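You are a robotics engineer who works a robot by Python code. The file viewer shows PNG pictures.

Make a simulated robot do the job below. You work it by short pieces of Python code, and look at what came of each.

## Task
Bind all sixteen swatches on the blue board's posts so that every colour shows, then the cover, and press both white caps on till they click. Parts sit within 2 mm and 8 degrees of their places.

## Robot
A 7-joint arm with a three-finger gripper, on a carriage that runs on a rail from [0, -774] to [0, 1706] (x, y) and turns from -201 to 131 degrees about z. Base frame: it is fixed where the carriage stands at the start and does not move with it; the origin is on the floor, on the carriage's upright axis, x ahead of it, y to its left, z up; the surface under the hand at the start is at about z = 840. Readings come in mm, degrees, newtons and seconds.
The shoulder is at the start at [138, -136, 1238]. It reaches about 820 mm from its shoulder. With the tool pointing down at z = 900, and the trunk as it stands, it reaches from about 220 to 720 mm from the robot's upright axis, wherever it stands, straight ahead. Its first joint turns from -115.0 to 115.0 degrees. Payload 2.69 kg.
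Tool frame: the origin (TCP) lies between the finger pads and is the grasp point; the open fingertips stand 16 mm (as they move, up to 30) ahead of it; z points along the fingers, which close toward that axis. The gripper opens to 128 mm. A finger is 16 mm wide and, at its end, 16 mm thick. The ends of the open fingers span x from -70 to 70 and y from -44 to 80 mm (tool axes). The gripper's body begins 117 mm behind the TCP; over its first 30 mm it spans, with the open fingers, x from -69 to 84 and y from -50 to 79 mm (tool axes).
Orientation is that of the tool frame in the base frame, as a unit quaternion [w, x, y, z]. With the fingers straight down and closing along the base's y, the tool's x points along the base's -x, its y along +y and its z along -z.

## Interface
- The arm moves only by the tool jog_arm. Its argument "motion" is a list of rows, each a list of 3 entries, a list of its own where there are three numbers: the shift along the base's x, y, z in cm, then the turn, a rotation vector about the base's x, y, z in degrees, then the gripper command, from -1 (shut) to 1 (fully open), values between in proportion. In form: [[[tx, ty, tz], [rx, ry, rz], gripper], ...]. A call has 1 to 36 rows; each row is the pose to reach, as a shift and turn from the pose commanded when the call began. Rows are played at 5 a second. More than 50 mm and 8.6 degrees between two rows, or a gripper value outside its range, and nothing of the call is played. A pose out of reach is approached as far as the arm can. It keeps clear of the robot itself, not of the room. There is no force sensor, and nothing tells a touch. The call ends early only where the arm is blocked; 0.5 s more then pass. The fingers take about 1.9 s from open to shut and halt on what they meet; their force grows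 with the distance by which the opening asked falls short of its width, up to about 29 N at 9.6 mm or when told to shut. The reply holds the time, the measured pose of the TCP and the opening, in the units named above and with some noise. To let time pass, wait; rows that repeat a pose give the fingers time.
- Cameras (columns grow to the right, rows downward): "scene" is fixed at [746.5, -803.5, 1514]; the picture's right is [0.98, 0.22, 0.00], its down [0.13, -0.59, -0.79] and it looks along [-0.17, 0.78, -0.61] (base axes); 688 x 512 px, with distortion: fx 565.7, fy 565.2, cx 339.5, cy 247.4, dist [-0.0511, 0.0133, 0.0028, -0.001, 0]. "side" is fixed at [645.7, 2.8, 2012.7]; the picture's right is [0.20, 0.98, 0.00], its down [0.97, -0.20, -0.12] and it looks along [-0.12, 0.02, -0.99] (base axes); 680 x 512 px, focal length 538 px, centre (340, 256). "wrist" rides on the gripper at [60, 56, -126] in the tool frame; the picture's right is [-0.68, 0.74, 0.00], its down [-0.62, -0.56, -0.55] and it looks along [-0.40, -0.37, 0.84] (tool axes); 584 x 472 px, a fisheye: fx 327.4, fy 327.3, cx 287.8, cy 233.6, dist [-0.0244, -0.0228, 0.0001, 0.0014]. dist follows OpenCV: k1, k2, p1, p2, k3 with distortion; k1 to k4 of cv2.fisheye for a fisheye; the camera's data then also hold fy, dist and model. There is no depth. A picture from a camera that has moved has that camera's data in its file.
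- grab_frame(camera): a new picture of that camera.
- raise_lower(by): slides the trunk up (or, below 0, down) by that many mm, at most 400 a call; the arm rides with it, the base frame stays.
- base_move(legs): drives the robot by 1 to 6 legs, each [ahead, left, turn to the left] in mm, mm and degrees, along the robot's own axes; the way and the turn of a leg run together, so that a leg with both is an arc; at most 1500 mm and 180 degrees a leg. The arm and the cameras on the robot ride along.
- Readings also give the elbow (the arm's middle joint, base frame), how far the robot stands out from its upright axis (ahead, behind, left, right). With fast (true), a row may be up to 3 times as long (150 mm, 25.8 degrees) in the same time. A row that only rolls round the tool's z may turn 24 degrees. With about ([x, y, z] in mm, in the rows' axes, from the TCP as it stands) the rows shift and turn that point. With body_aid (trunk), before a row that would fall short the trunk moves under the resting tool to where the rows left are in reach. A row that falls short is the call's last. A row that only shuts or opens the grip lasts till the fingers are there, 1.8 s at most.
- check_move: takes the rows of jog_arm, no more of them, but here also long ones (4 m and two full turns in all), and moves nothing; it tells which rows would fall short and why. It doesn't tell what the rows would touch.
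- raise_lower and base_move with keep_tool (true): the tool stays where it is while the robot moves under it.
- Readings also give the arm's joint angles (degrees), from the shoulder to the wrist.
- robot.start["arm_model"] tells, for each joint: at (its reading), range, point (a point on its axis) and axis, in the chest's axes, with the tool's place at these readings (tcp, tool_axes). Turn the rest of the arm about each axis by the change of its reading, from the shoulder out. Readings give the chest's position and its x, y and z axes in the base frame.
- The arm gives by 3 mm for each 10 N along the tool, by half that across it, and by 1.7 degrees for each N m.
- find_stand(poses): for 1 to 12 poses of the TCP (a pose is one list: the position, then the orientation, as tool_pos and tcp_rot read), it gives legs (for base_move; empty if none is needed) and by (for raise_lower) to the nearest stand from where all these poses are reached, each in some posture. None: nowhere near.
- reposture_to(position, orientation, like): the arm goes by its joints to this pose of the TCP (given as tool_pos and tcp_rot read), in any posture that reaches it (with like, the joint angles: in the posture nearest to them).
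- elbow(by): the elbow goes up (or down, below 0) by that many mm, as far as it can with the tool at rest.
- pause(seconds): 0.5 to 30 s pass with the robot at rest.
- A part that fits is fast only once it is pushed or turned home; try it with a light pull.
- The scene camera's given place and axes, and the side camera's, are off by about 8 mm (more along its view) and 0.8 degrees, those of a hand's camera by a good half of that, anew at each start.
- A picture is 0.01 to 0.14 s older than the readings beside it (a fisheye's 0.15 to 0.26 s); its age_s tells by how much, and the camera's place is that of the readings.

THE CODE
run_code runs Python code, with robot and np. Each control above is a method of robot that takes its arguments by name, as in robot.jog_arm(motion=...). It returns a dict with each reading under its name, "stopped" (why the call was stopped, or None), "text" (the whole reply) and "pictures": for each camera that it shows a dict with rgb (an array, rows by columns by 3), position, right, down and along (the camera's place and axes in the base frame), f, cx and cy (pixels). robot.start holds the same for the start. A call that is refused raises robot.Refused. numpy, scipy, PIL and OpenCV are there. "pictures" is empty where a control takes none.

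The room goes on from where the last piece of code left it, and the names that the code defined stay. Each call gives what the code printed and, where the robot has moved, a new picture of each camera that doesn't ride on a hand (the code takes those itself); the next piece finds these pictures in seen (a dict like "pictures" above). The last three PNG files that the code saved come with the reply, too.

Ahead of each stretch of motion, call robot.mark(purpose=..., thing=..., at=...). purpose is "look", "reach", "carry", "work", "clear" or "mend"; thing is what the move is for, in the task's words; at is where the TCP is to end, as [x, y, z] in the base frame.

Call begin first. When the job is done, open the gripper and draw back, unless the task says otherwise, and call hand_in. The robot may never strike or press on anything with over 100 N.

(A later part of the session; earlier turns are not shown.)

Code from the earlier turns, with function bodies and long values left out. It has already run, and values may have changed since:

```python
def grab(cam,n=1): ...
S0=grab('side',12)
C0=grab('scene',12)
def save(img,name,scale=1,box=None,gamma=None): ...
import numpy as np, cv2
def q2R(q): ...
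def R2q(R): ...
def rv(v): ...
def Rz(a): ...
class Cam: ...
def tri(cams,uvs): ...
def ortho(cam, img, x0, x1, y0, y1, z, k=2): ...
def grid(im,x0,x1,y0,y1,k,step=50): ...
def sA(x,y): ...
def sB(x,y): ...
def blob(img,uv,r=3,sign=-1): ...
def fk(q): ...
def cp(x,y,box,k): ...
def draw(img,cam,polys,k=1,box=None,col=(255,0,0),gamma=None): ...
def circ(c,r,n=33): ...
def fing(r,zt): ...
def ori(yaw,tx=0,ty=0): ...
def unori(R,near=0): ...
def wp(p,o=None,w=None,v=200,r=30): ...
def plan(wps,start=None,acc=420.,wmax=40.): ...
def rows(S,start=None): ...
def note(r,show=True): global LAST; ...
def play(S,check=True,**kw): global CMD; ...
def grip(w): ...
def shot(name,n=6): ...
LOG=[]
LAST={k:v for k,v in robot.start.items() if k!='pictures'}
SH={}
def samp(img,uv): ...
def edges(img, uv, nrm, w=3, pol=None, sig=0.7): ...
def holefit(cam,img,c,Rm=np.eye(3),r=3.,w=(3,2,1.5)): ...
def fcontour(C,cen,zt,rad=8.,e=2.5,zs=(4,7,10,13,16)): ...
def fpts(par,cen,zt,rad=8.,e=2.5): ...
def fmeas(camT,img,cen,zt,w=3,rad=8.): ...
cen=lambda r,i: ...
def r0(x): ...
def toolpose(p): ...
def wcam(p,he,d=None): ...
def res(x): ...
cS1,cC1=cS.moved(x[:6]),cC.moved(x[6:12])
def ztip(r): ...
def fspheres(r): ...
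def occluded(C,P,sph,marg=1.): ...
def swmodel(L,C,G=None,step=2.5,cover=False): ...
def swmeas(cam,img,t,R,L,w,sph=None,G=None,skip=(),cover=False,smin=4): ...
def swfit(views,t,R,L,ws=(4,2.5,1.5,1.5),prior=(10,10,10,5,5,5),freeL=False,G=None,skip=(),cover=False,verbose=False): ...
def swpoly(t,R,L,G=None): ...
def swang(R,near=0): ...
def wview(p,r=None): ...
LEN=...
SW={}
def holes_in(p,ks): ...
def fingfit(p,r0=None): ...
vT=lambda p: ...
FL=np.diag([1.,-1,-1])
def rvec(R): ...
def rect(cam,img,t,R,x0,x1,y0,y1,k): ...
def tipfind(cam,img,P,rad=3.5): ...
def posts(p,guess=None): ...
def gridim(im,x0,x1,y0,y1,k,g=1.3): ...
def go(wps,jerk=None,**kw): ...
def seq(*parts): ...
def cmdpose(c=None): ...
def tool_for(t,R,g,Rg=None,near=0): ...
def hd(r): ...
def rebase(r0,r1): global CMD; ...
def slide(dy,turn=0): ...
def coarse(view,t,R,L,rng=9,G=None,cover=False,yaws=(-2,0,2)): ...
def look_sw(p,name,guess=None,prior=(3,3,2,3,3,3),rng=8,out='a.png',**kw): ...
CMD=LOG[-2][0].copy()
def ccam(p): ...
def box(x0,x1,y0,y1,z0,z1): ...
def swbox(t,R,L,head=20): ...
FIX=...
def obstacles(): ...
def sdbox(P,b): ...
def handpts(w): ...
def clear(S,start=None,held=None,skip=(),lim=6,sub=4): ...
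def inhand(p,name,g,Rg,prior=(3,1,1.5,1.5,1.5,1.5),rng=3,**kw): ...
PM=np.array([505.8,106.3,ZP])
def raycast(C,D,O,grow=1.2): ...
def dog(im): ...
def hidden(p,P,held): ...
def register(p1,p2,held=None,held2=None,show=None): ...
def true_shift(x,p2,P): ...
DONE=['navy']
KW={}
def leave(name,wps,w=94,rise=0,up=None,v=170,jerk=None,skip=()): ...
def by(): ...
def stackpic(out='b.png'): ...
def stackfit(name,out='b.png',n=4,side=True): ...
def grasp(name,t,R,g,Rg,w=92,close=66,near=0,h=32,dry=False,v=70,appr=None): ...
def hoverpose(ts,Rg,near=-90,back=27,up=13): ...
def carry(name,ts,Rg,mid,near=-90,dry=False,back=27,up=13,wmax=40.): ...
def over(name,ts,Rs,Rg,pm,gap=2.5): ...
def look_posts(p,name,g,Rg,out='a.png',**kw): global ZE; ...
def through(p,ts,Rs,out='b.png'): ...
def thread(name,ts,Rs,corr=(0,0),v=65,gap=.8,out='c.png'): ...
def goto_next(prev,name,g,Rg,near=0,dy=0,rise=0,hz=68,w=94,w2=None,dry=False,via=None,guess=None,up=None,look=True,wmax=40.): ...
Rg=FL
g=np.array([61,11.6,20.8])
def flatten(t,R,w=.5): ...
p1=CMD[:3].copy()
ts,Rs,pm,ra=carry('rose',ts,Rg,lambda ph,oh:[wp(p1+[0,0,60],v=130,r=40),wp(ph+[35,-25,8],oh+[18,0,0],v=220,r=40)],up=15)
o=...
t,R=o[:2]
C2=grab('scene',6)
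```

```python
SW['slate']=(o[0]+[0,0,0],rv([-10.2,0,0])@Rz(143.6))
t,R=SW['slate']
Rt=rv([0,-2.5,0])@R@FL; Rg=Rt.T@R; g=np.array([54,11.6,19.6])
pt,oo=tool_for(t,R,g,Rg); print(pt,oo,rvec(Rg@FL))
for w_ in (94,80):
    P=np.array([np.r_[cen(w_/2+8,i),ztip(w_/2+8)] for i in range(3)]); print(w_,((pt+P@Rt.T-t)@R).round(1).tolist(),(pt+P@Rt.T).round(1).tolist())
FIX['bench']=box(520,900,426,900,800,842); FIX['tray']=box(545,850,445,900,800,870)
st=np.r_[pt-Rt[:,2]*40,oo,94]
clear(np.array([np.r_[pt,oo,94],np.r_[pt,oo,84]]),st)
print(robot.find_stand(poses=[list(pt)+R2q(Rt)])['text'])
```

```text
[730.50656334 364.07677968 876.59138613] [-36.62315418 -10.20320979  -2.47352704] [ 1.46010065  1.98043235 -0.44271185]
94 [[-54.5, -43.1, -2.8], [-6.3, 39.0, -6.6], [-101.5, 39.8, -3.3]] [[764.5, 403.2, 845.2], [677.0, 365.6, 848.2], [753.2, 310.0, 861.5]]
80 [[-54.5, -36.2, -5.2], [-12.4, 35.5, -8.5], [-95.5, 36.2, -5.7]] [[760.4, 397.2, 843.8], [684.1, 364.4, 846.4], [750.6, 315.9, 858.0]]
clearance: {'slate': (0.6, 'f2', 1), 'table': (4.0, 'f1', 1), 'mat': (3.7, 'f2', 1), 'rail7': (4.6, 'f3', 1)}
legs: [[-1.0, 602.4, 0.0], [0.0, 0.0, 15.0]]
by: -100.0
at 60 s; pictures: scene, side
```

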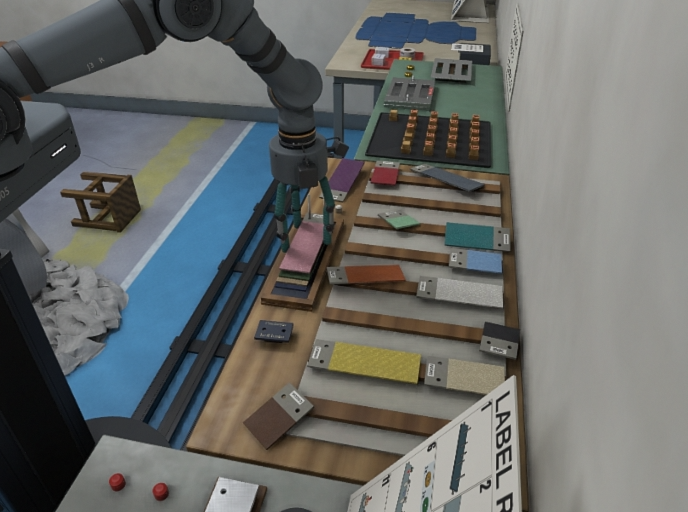

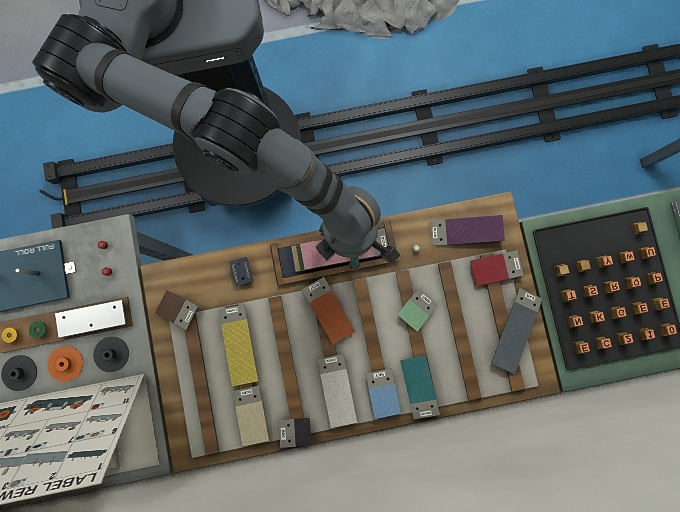

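```python
g=np.array([54,11.6,18.4]); pt,oo=tool_for(t,R,g,Rg)
p0=CMD[:3].copy(); DONE.append('rose'); SW.pop('rose',None)
robot.mark(purpose='clear',thing='rose swatch',at=[float(p0[0]),float(p0[1]),975.])
play(seq(94,[wp([p0[0],p0[1],975],v=170)]))
robot.mark(purpose='reach',thing='slate swatch',at=[float(a) for a in pt])
def slide_keep(dy):
    global CMD
    r0=LAST; r=robot.base_move(legs=[[0,float(dy),0]],keep_tool=True); note(r); print(' chest',r['chest position'],round(hd(r),2))
    if r['stopped']: print(r['text']); raise RuntimeError('stopped')
slide_keep(385-by())
print(LAST['text'])
```

```text
t 62.4 pos [495.2, 46.5, 971.4] d [-0.1 -1.4 -3.6] do [-0.23 -0.   -0.32] w 93.9 q [24.4, -74.5, 56.4, 76.7, -14.7, 54.5, 126.5] base [-0.3, -232.1, -0.1] chz 1255.0  
t 74.9 pos [494.3, 27.6, 973.7] d [ -1.  -20.3  -1.3] do [-0.39 -0.   -0.32] w 93.9 q [72.0, -46.0, 52.4, 86.1, -12.4, 48.0, 51.8] base [-1.3, 367.7, -0.2] chz 1256.0  
 chest [0.4, 368.4, 1256.0] -0.32
time_s: 74.9
tool_pos: [494.3, 27.6, 973.7]
tcp_rot: [0.002, 0.713, 0.702, 0.002]
grip_width: 93.9
joint angles: [72.0, -46.0, 52.4, 86.1, -12.4, 48.0, 51.8]
elbow: [332.1, 106.4, 1406.0]
trunk travel left (down, up): [-873.0, 117.0]
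robot x, y, heading: [-1.3, 367.7, -0.2]
stands out: [574.0, 218.0, 1548.0, 1353.0]
chest position: [0.4, 368.4, 1256.0]
chest axes: [[1.0, -0.0055, 0.0], [0.0055, 1.0, -0.0002], [0.0, 0.0002, 1.0]]
at 75 s; pictures: scene, side
```

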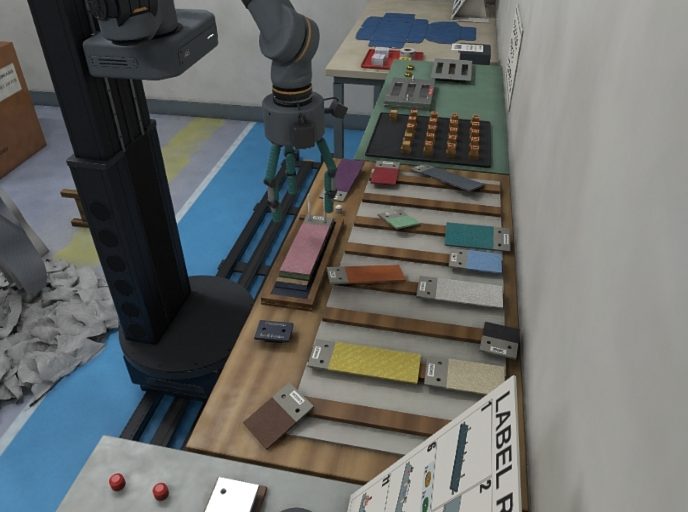

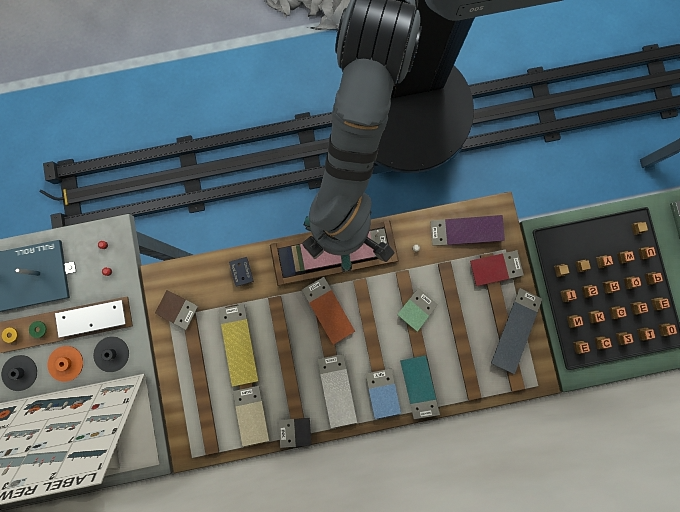

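```python
r0=dict(LOG[-2][1]); dyc=385-r0['chest position'][1]; r0['chest position']=list(np.array(r0['chest position'])+Rz(hd(r0))@[0,dyc,0]); rebase(r0,LAST); print(CMD.round(1))
ph=pt-ori(*oo)[:,2]*62
S=seq(([wp([600,170,985],(CMD[3:6]+oo)/2,v=230,r=120),wp(ph,oo,v=230)],dict(jerk=700))); clear(S); print(len(S)); play(S)
W=shot('slate_h',6); t,R,e=look_sw(W,'slate')
stackfit('rose',side=False)
```

```text
[494.   29.8 975.  -90.7   0.    0.   94. ]
clearance: {}
14
t 78.0 pos [726.7, 373.5, 932.9] d [-1.2 -1.3 -3.5] do [-0.03  0.04 -0.09] w 93.9 q [13.8, -24.6, 77.1, 40.3, -32.3, 73.6, 32.0] base [-1.3, 367.6, -0.2] chz 1255.7  
slate seen [695.16 402.1  851.43] [144.65  -9.9   -0.26] moved [0.  0.8 3. ] e 0.22
rose on stack [506.  106.5 865.2] [89.78 -1.21 -0.03] expected z 864.2 e 0.2
at 78 s; pictures: scene, side, a.png, b.png
```

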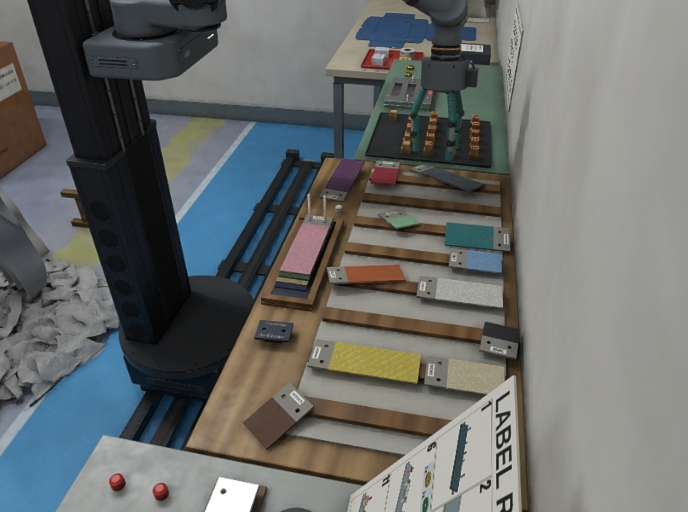

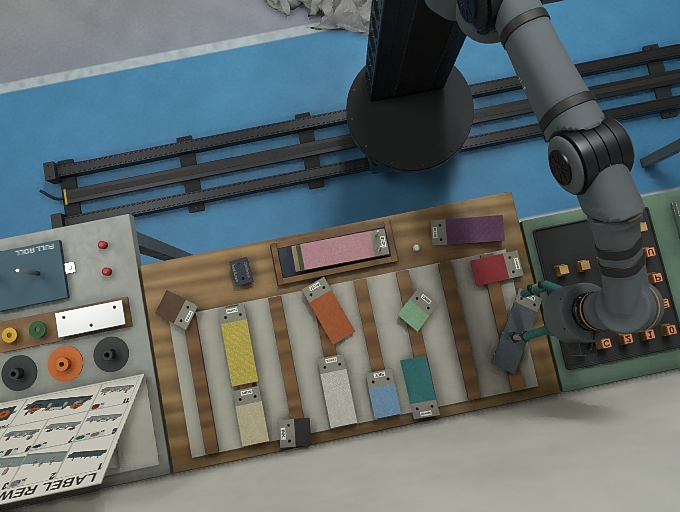

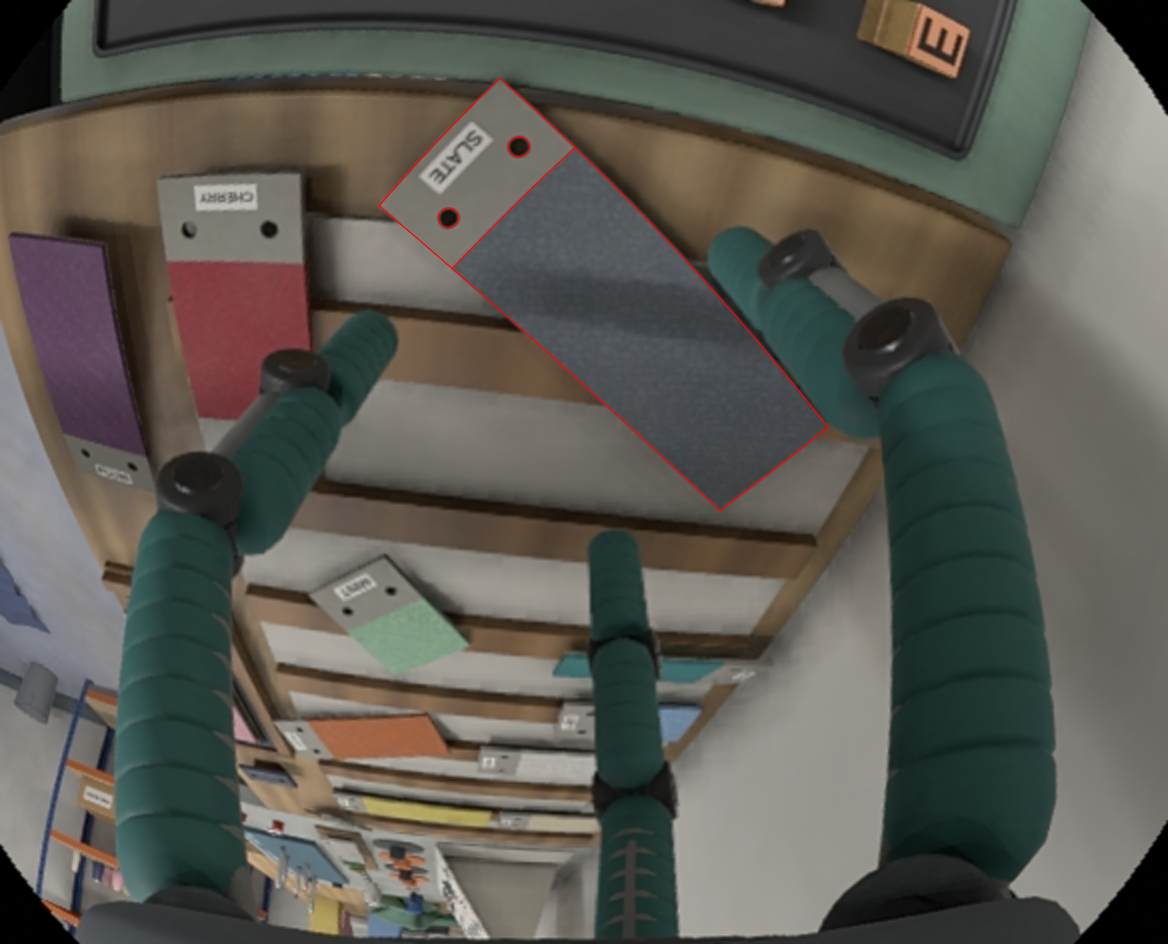

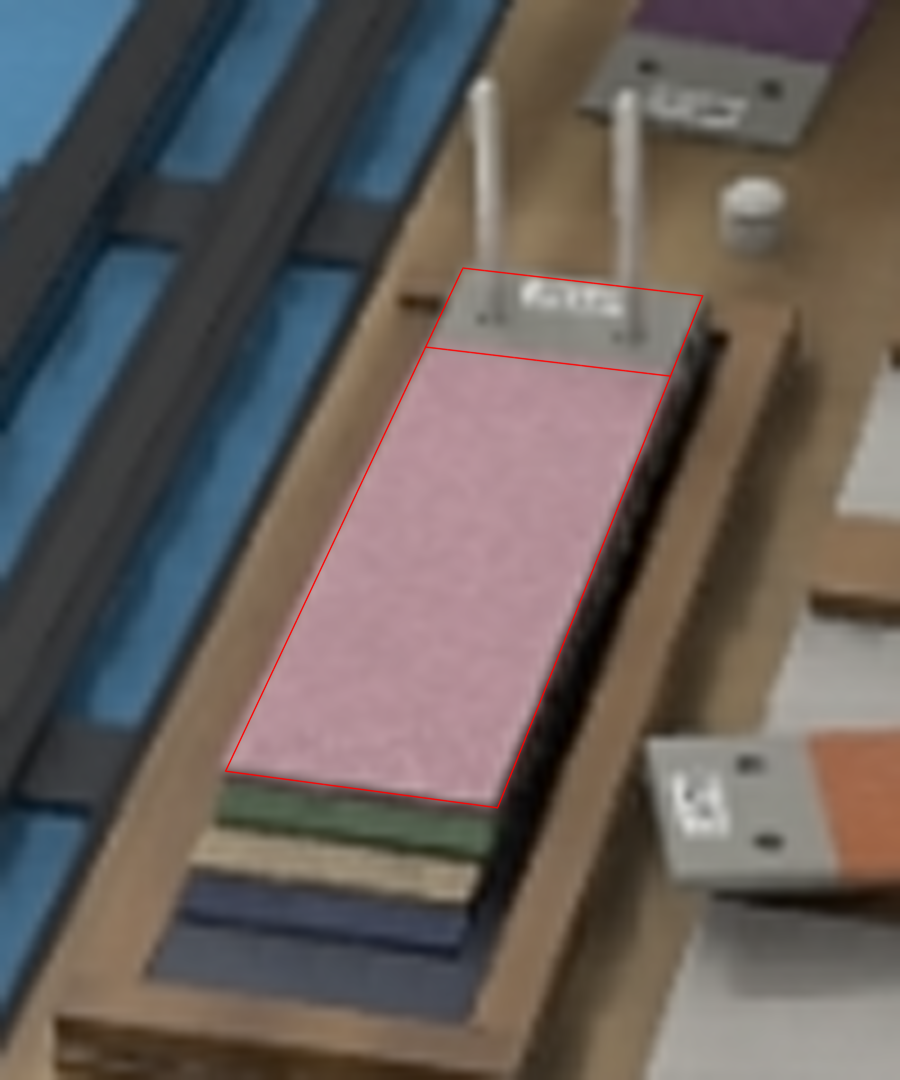

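```python
for D_ in (SW,LEN): D_['cherry']=D_.pop('ruby')
t=t-[0,0,.5]
ts,Rs=grasp('slate',t,R,g,Rg,near=-36)
p1=CMD[:3].copy(); o1=CMD[3:6].copy()
ts,Rs,pm,ra=carry('slate',ts,Rg,lambda ph,oh:[wp(p1+[-6,6,65],v=130,r=45),wp(ph+[65,10,16],oh+[8,0,0],v=230,r=60)],up=16)
assert abs(pm[0]-505.8)<4 and abs(pm[1]-106.3)<5 and 1.2<ra<2
e=over('slate',ts,Rs,Rg,pm)
```

```text
clearance: {'slate': (2.6, 'f2', 4), 'mat': (5.9, 'f2', 4)}
grasp at [731.2 365.2 877.8] [-35.6  -9.9  -2.7]
t 80.2 pos [731.0, 362.2, 877.3] d [-0.2 -3.  -0.5] do [-0.31  0.41  0.01] w 79.3 q [10.1, -18.1, 86.6, 33.2, -30.5, 69.8, 30.1] base [-1.3, 367.6, -0.2] chz 1255.7  
in hand [54.78 11.61 20.44] rot vs plan [ 1.24 -0.24  0.29] e 0.22
clearance: {'tray': (7.3, 'held', 0)}
17 rows
t 84.1 pos [492.9, 23.0, 961.5] d [ 0.1 -2.5 -2.7] do [ 0.13 -0.2  -0.25] w 79.3 q [72.8, -47.2, 52.7, 89.1, -12.7, 41.6, 55.8] base [-1.3, 367.6, -0.2] chz 1256.6  
in hand [54.79 11.16 21.26] rot vs plan [ 1.1  -0.56  0.55] e 0.22
posts [504.26 108.83 929.1 ] z by reading/spacing 929.1 926.4 B-pred [-0.51  0.26] False r 1.6 2.03 | holes [505.37  79.29 941.37] [88.9  -0.53  1.09]
step [-1.1 29.5 -5.8]
t 85.2 pos [490.6, 54.0, 956.1] d [-1.1 -1.  -2.3] do [ 0.13 -0.2  -0.25] w 79.3 q [72.9, -50.8, 51.6, 93.7, -12.1, 37.5, 60.9] base [-1.3, 367.6, -0.2] chz 1256.6  
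hand off by [-1.22 -2.17  1.96] turn [ 0.25  0.17 -0.1 ] 10839
at 85 s; pictures: scene, side, c.png, a.png, b.png
```

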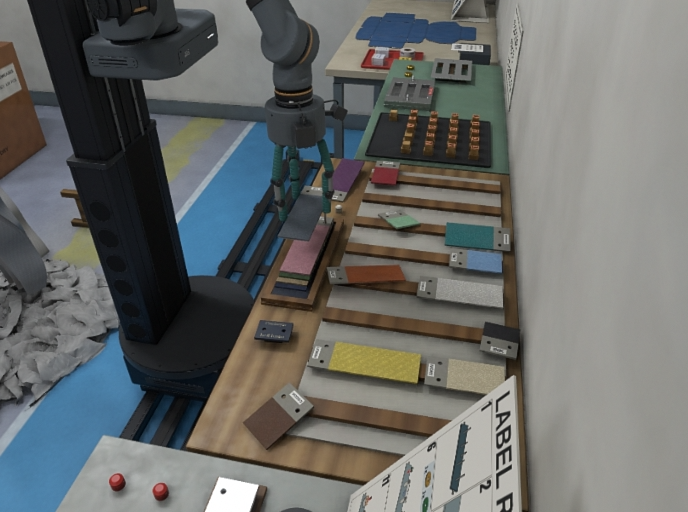

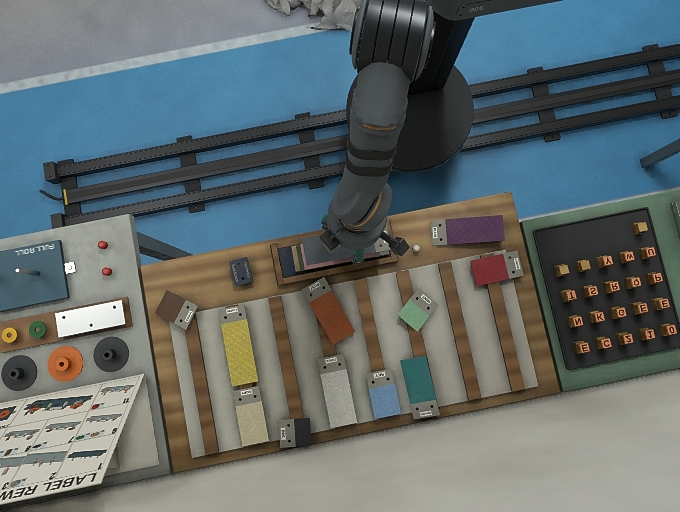

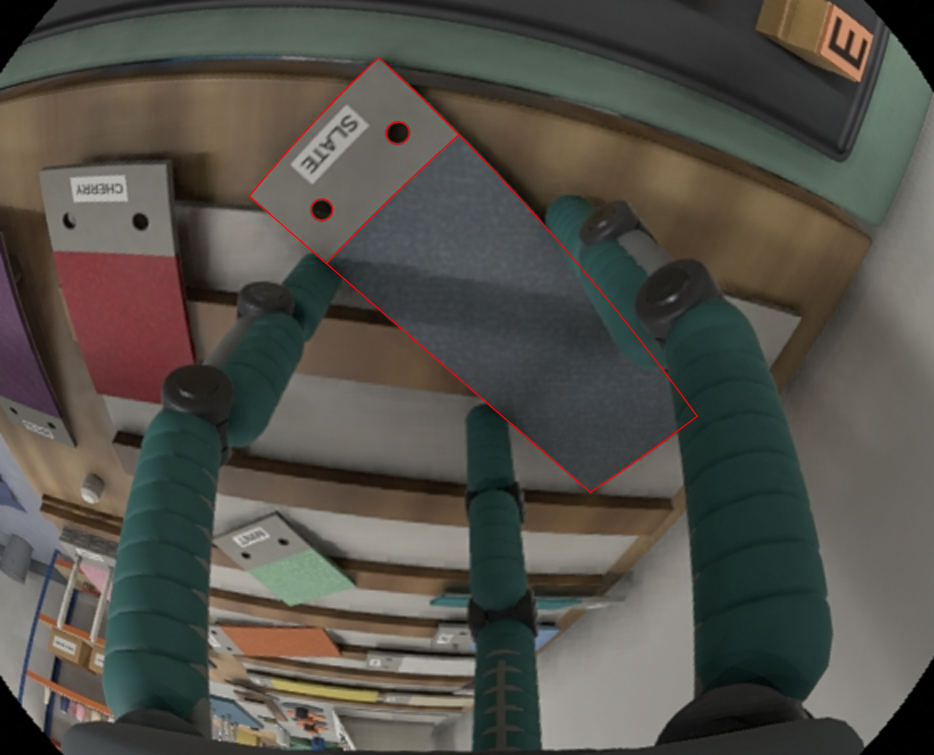

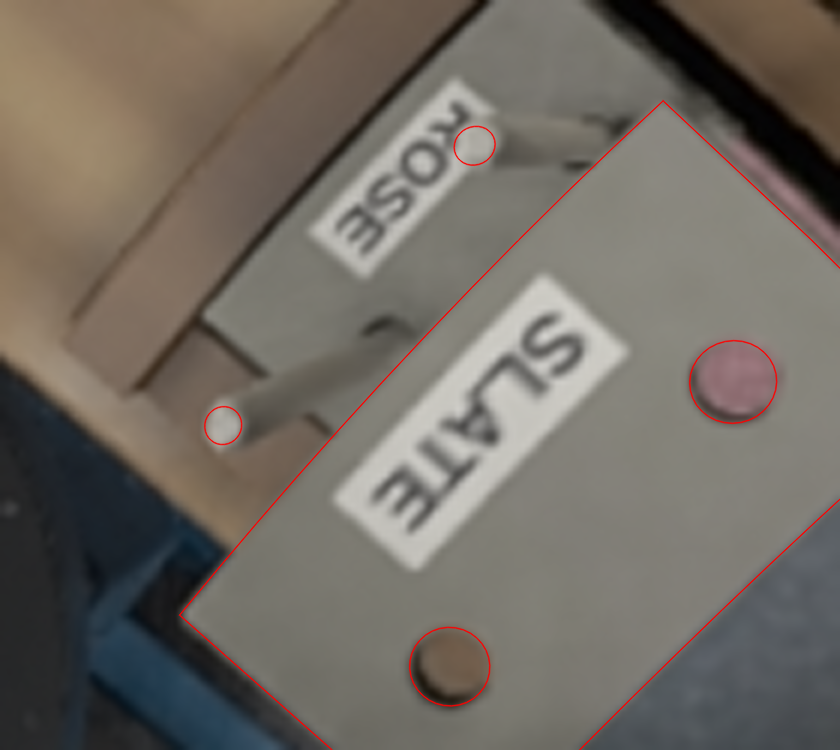

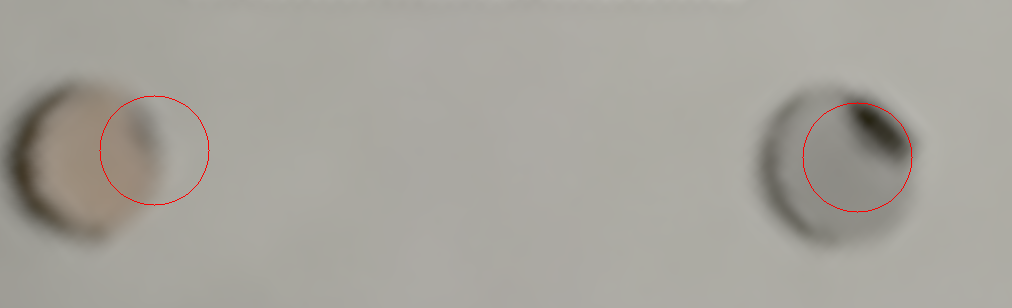

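```python
def nudge(name,ts,Rs,d):
    go([wp(CMD[:3]+np.array(d),v=20)],jerk=150)
    W=shot(name+'_v2',6); x,n=register(SH[name+'_p'],W,(ts,Rs,LEN[name])); e=true_shift(x,W,PM); t,R=cmdpose(); rest=pm-(t+R@ts+e)
    print('hand off by',e.round(2),'turn',x[3:].round(2),'-> posts minus holes',rest.round(2))
    global ZE
    z=ZE; ZE=z-e[2]; through(W,ts,Rs); return rest
rest=nudge('slate',ts,Rs,[1.4,2.2,-3])
```

```text
t 86.1 pos [492.2, 53.8, 953.1] d [-0.9 -3.4 -2.3] do [ 0.13 -0.04 -0.25] w 79.3 q [72.6, -50.8, 52.2, 93.6, -12.0, 37.1, 61.3] base [-1.3, 367.6, -0.2] chz 1256.6  
hand off by [-0.88 -1.67  2.4 ] turn [ 0.41  0.37 -0.09] -> posts minus holes [-0.52 -0.53 -5.9 ]
at 86 s; pictures: scene, side, b.png
```

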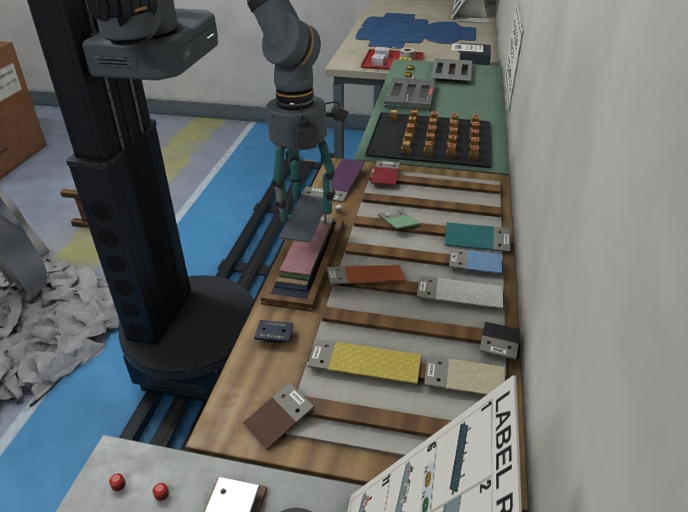

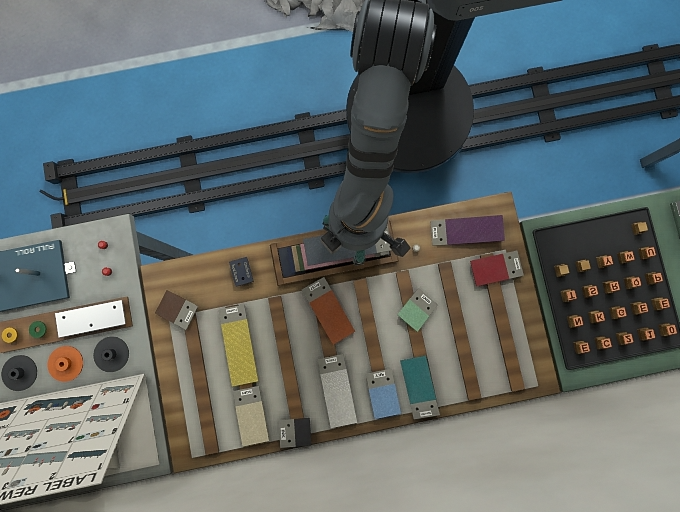

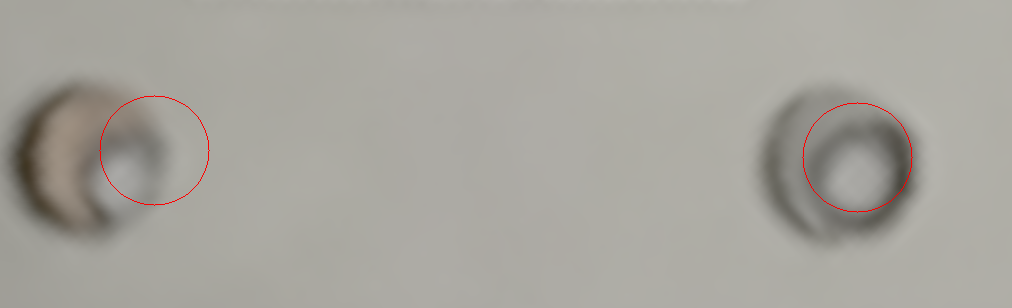

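```python
sl=thread('slate',ts,Rs,(-.3,-.7))
assert sl<2.5 and abs(LAST['tool_pos'][2]-CMD[2])<4
Rg=FL; g=np.array([42,11.6,20.6])
t,R,e=goto_next('slate','lemon',g,Rg,dy=45-by())
stackfit('slate',side=False)
```

```text
t 87.8 pos [494.3, 52.7, 895.5] d [ 1.5 -3.8  1. ] do [ 0.29  0.29 -0.09] w 79.3 q [71.6, -49.3, 61.3, 90.6, -9.9, 30.1, 62.4] base [-1.3, 367.6, -0.2] chz 1256.5  
in hand [54.8  11.71 20.3 ] rot vs plan [ 0.7   0.06 -0.42] e 0.21
slip [ 0.   0.6 -1. ]
clearance: {'stack': (3.8, 'f2', 0)}
17 rows; target [ 639.8 -240.8  877.9] [0.1 0.  0. ]
t 88.7 pos [493.7, 53.1, 892.7] d [ 0.9 -3.4 -1.8] do [-0.19  0.04 -0.17] w 94.0 q [71.7, -49.6, 61.6, 90.9, -10.1, 29.3, 63.7] base [-1.3, 367.6, -0.2] chz 1256.5  
t 92.4 pos [638.5, 80.2, 941.5] d [-1.3 -2.8 -4.4] do [-0.28  0.34 -0.  ] w 94.0 q [45.4, -25.1, 71.3, 49.7, -18.9, 69.5, -39.6] base [-1.3, 367.6, -0.2] chz 1253.3  
t 94.9 pos [636.7, -248.4, 944.0] d [-1.  -4.1 -1.9] do [-0.34  0.23 -0.12] w 94.0 q [45.5, -25.3, 71.1, 49.9, -18.9, 69.4, -39.4] base [-2.0, 42.6, -0.8] chz 1253.2  
 chest [0.5, 44.7, 1253.2] -0.72
lemon seen [ 598.65 -226.01  857.98] [-179.6    -0.25   -0.77] moved [0.9 3.2 0.7] e 0.29
slate on stack [510.9 106.4 874.1] [87.75  2.09 -0.05] expected z 868.2 e 0.3
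at 95 s; pictures: scene, side, c.png, a.png, b.png
```

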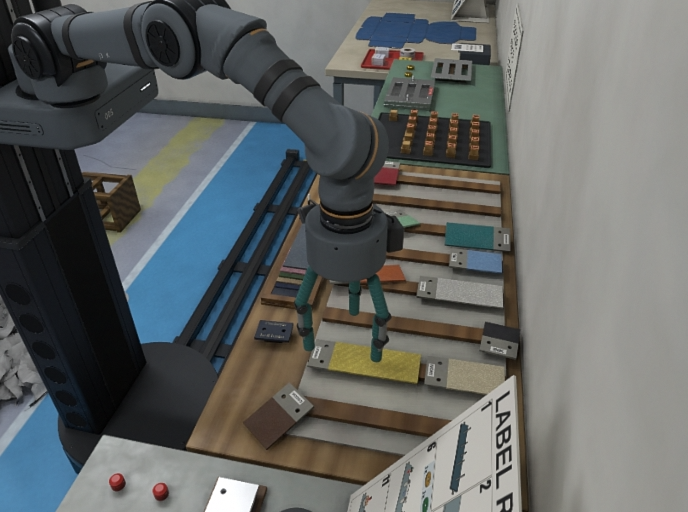

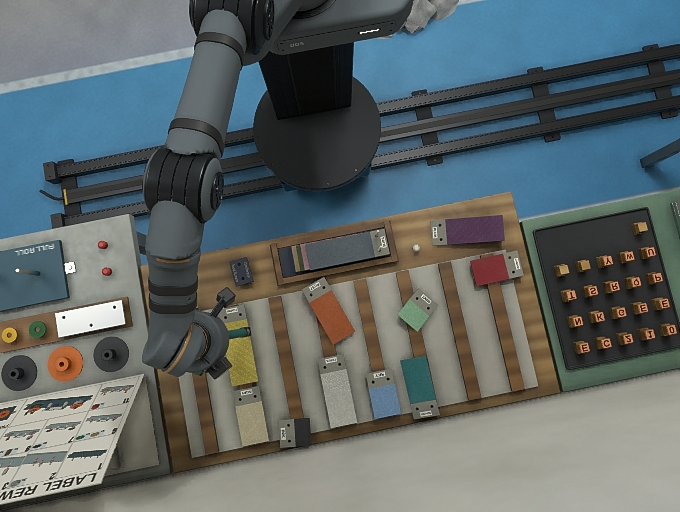

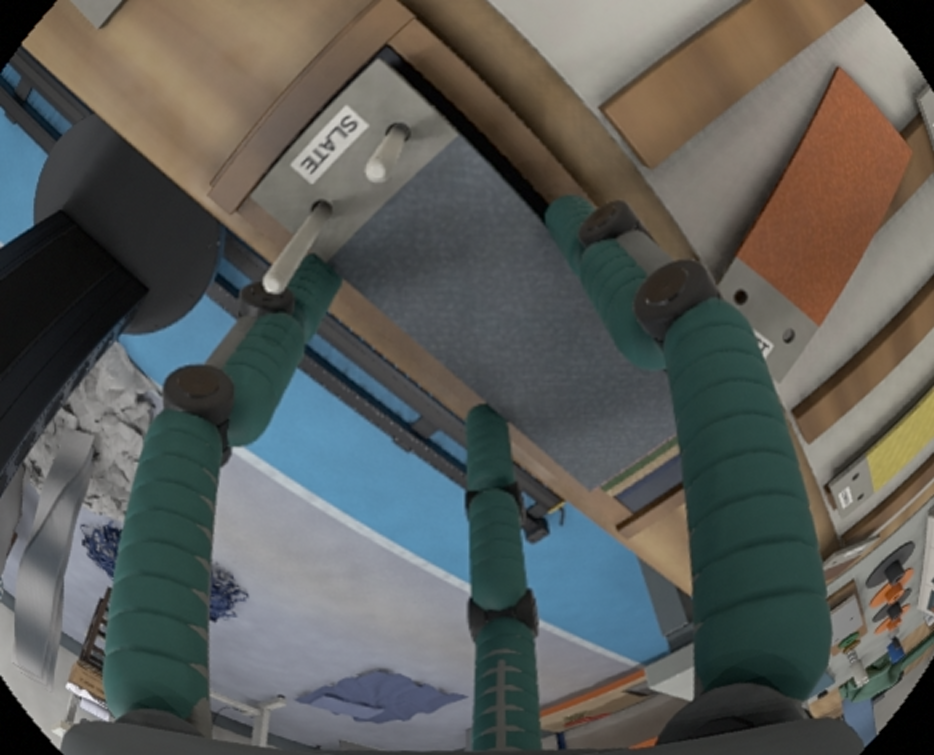

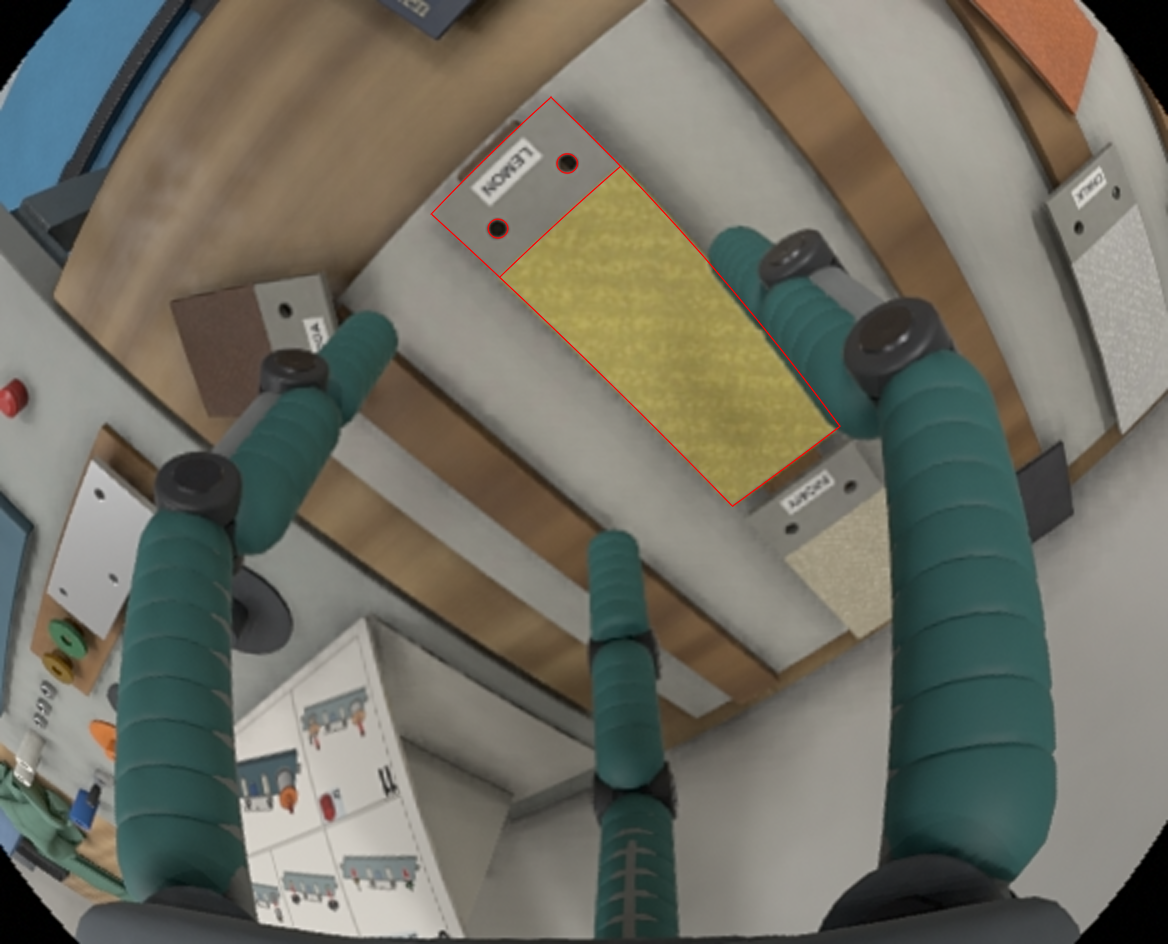

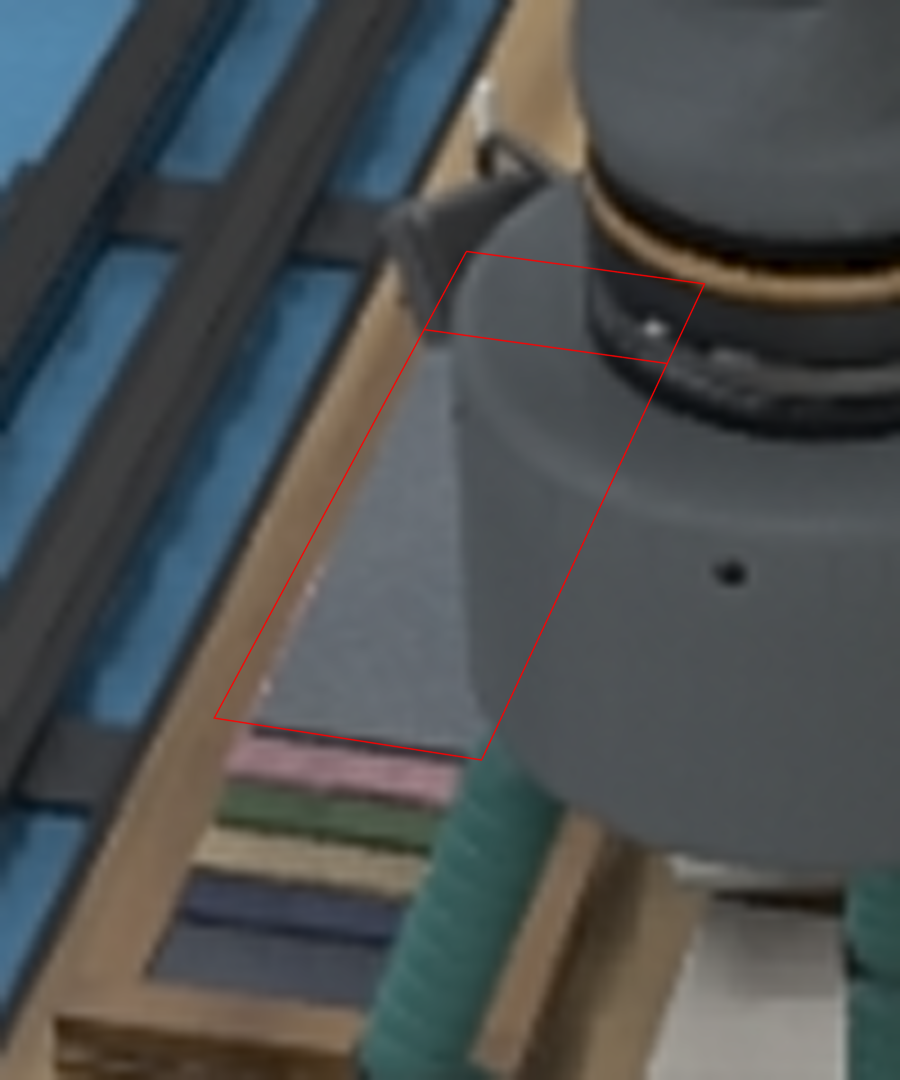

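```python
t,R=flatten(t,R)
ts,Rs=grasp('lemon',t,R,g,Rg)
stackfit('slate',out=None,side=False)
p1=CMD[:3].copy()
ts,Rs,pm,ra=carry('lemon',ts,Rg,lambda ph,oh:[wp(p1+[0,0,58],v=130,r=40),wp(ph+[6,-45,2],oh+[6,0,0],v=230,r=35)],up=15)
assert abs(pm[0]-505.8)<4 and abs(pm[1]-106.3)<6 and 1.2<ra<2
e=over('lemon',ts,Rs,Rg,pm)
```

```text
clearance: {'lemon': (2.6, 'f3', 4)}
grasp at [ 640.7 -237.3  878.7] [0.4 0.  0. ]
t 97.0 pos [639.4, -241.4, 876.4] d [-1.3 -4.1 -2.3] do [-0.29  0.23  0.  ] w 79.1 q [42.6, -22.4, 81.0, 44.8, -17.0, 63.6, -38.4] base [-2.0, 42.3, -0.8] chz 1253.2  
in hand [41.66 11.57 19.94] rot vs plan [ 1.19 -0.58 -0.1 ] e 0.26
slate on stack [507.4 106.4 868.8] [89.3  -0.04 -0.02] expected z 868.2 e 0.22
clearance: {}
18 rows
t 101.1 pos [493.2, 34.3, 957.9] d [-0.7 -3.4 -3.2] do [-0.31  0.24 -0.24] w 79.1 q [57.0, -77.0, 45.7, 106.7, -7.7, 31.8, 101.6] base [-2.0, 42.3, -0.8] chz 1252.7  
in hand [41.52 11.25 20.15] rot vs plan [ 1.49 -0.53 -0.14] e 0.27
posts [505.86 110.85 929.47] z by reading/spacing 929.5 919.6 B-pred [-1.92  2.2 ] False r 1.67 2.42 | holes [505.49  79.16 941.  ] [89.64 -0.52  1.5 ]
step [ 0.4 31.7 -5. ]
t 102.4 pos [493.2, 64.6, 953.9] d [-1.1 -4.8 -2.2] do [-0.31  0.16 -0.16] w 79.1 q [53.8, -78.0, 47.0, 105.3, -7.8, 31.8, 105.9] base [-2.0, 42.3, -0.8] chz 1252.7  
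hand off by [ 0.58 -0.64  1.34] turn [ 0.25  0.22 -0.03] 11519
at 102 s; pictures: scene, side, c.png, a.png, b.png
```

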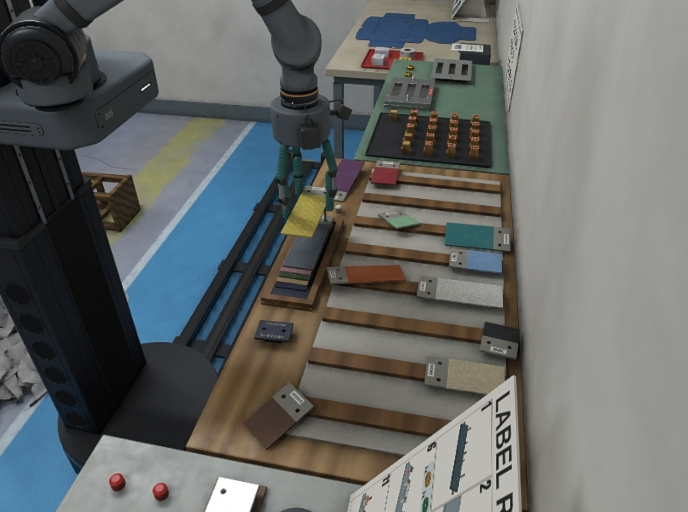

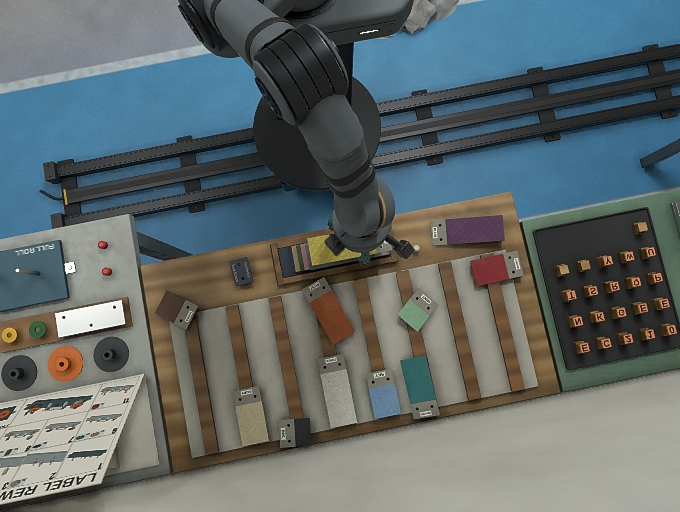

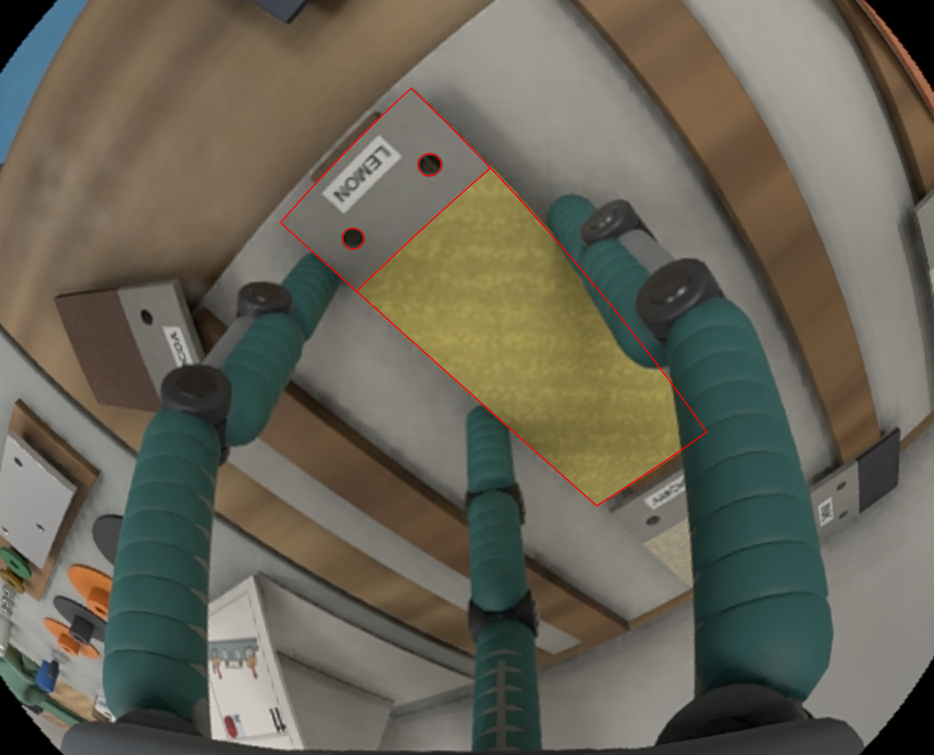

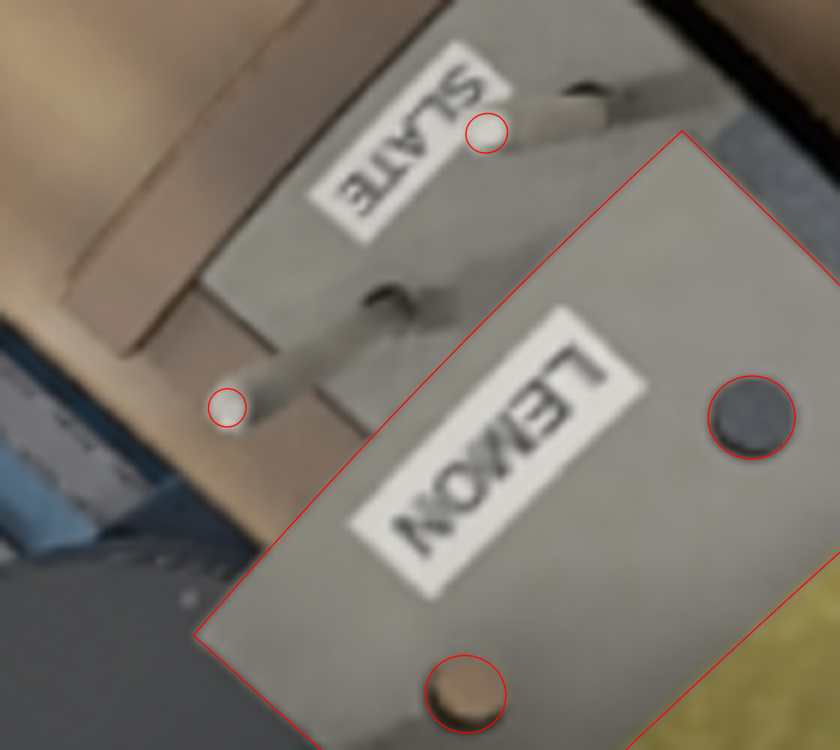

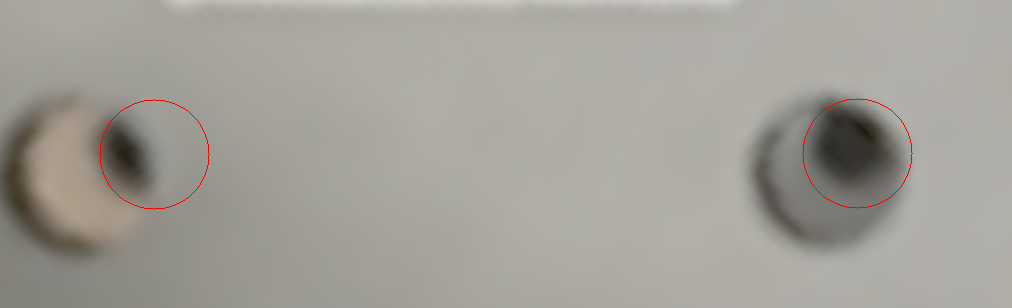

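```python
ZE-=e[2]*.7
sl=thread('lemon',ts,Rs,(-.4,.6))
t,R=SW['plum']; R=rv([7.7,0,0])@Rz(-99)
C2=grab('scene',4)
for vs in ([(cS1,S0['avg'],None),(cC1,C0['avg'],None)],):
    o=swfit(vs,t,R,155,ws=(2.5,2,1.5,1.2),prior=(2,2,2,4,4,3),skip=('s0','s1'),verbose=True); print(o[0].round(1),swang(o[1],-99),o[3])
t2,R2,e2=look_sw(SH['slate_h'],'plum',(t,R),out=None)
for P in [[20,28,-4],[20,-28,-4],[-135,28,-4],[-135,-28,-4]]: print((o[0]+o[1]@P).round(1),(t2+R2@P).round(1))
save(SH['slate_g']['avg'],'a.png',6,(0,90,130,330),.6)
save(SH['slate_h']['avg'],'b.png',6,(0,90,130,290),.6)
```

```text
t 104.1 pos [491.9, 65.6, 897.4] d [-2.  -4.4 -0.7] do [-0.47 -0.25 -0.4 ] w 79.1 q [55.6, -80.5, 57.2, 101.6, -7.3, 24.2, 110.1] base [-2.0, 42.3, -0.8] chz 1255.4  
in hand [41.57 11.52 19.87] rot vs plan [0.5  0.13 0.05] e 0.24
slip [ 0.1  0.3 -0.3]
{'b': (70, -0.09), 'g0': (27, -0.13), 'g1': (28, -0.02), 'h0': (40, 0.13), 'h1': (40, 0.12), 'head': (46, 0.26), 'l0': (8, -0.14), 'l1': (8, -0.22), 'l2': (28, -0.33), 'l3': (28, -0.58), 'tail': (34, -0.09)}
[508.3 249.3 845.2] [-97.88   7.16  -1.05] 0.28814329071325834
plum seen [502.31 241.82 842.23] [-96.82   6.48  -1.68] moved [-5.4 -7.3 -2.8] e 0.22
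[533.4 226.3 838.7] [527.9 219.2 836.4]
[477.9 234.  838.6] [472.3 225.9 835.5]
[554.5 378.6 858.2] [546.  372.1 854.3]
[499.  386.3 858.2] [490.4 378.8 853.4]
at 104 s; pictures: scene, side, c.png, a.png, b.png
```

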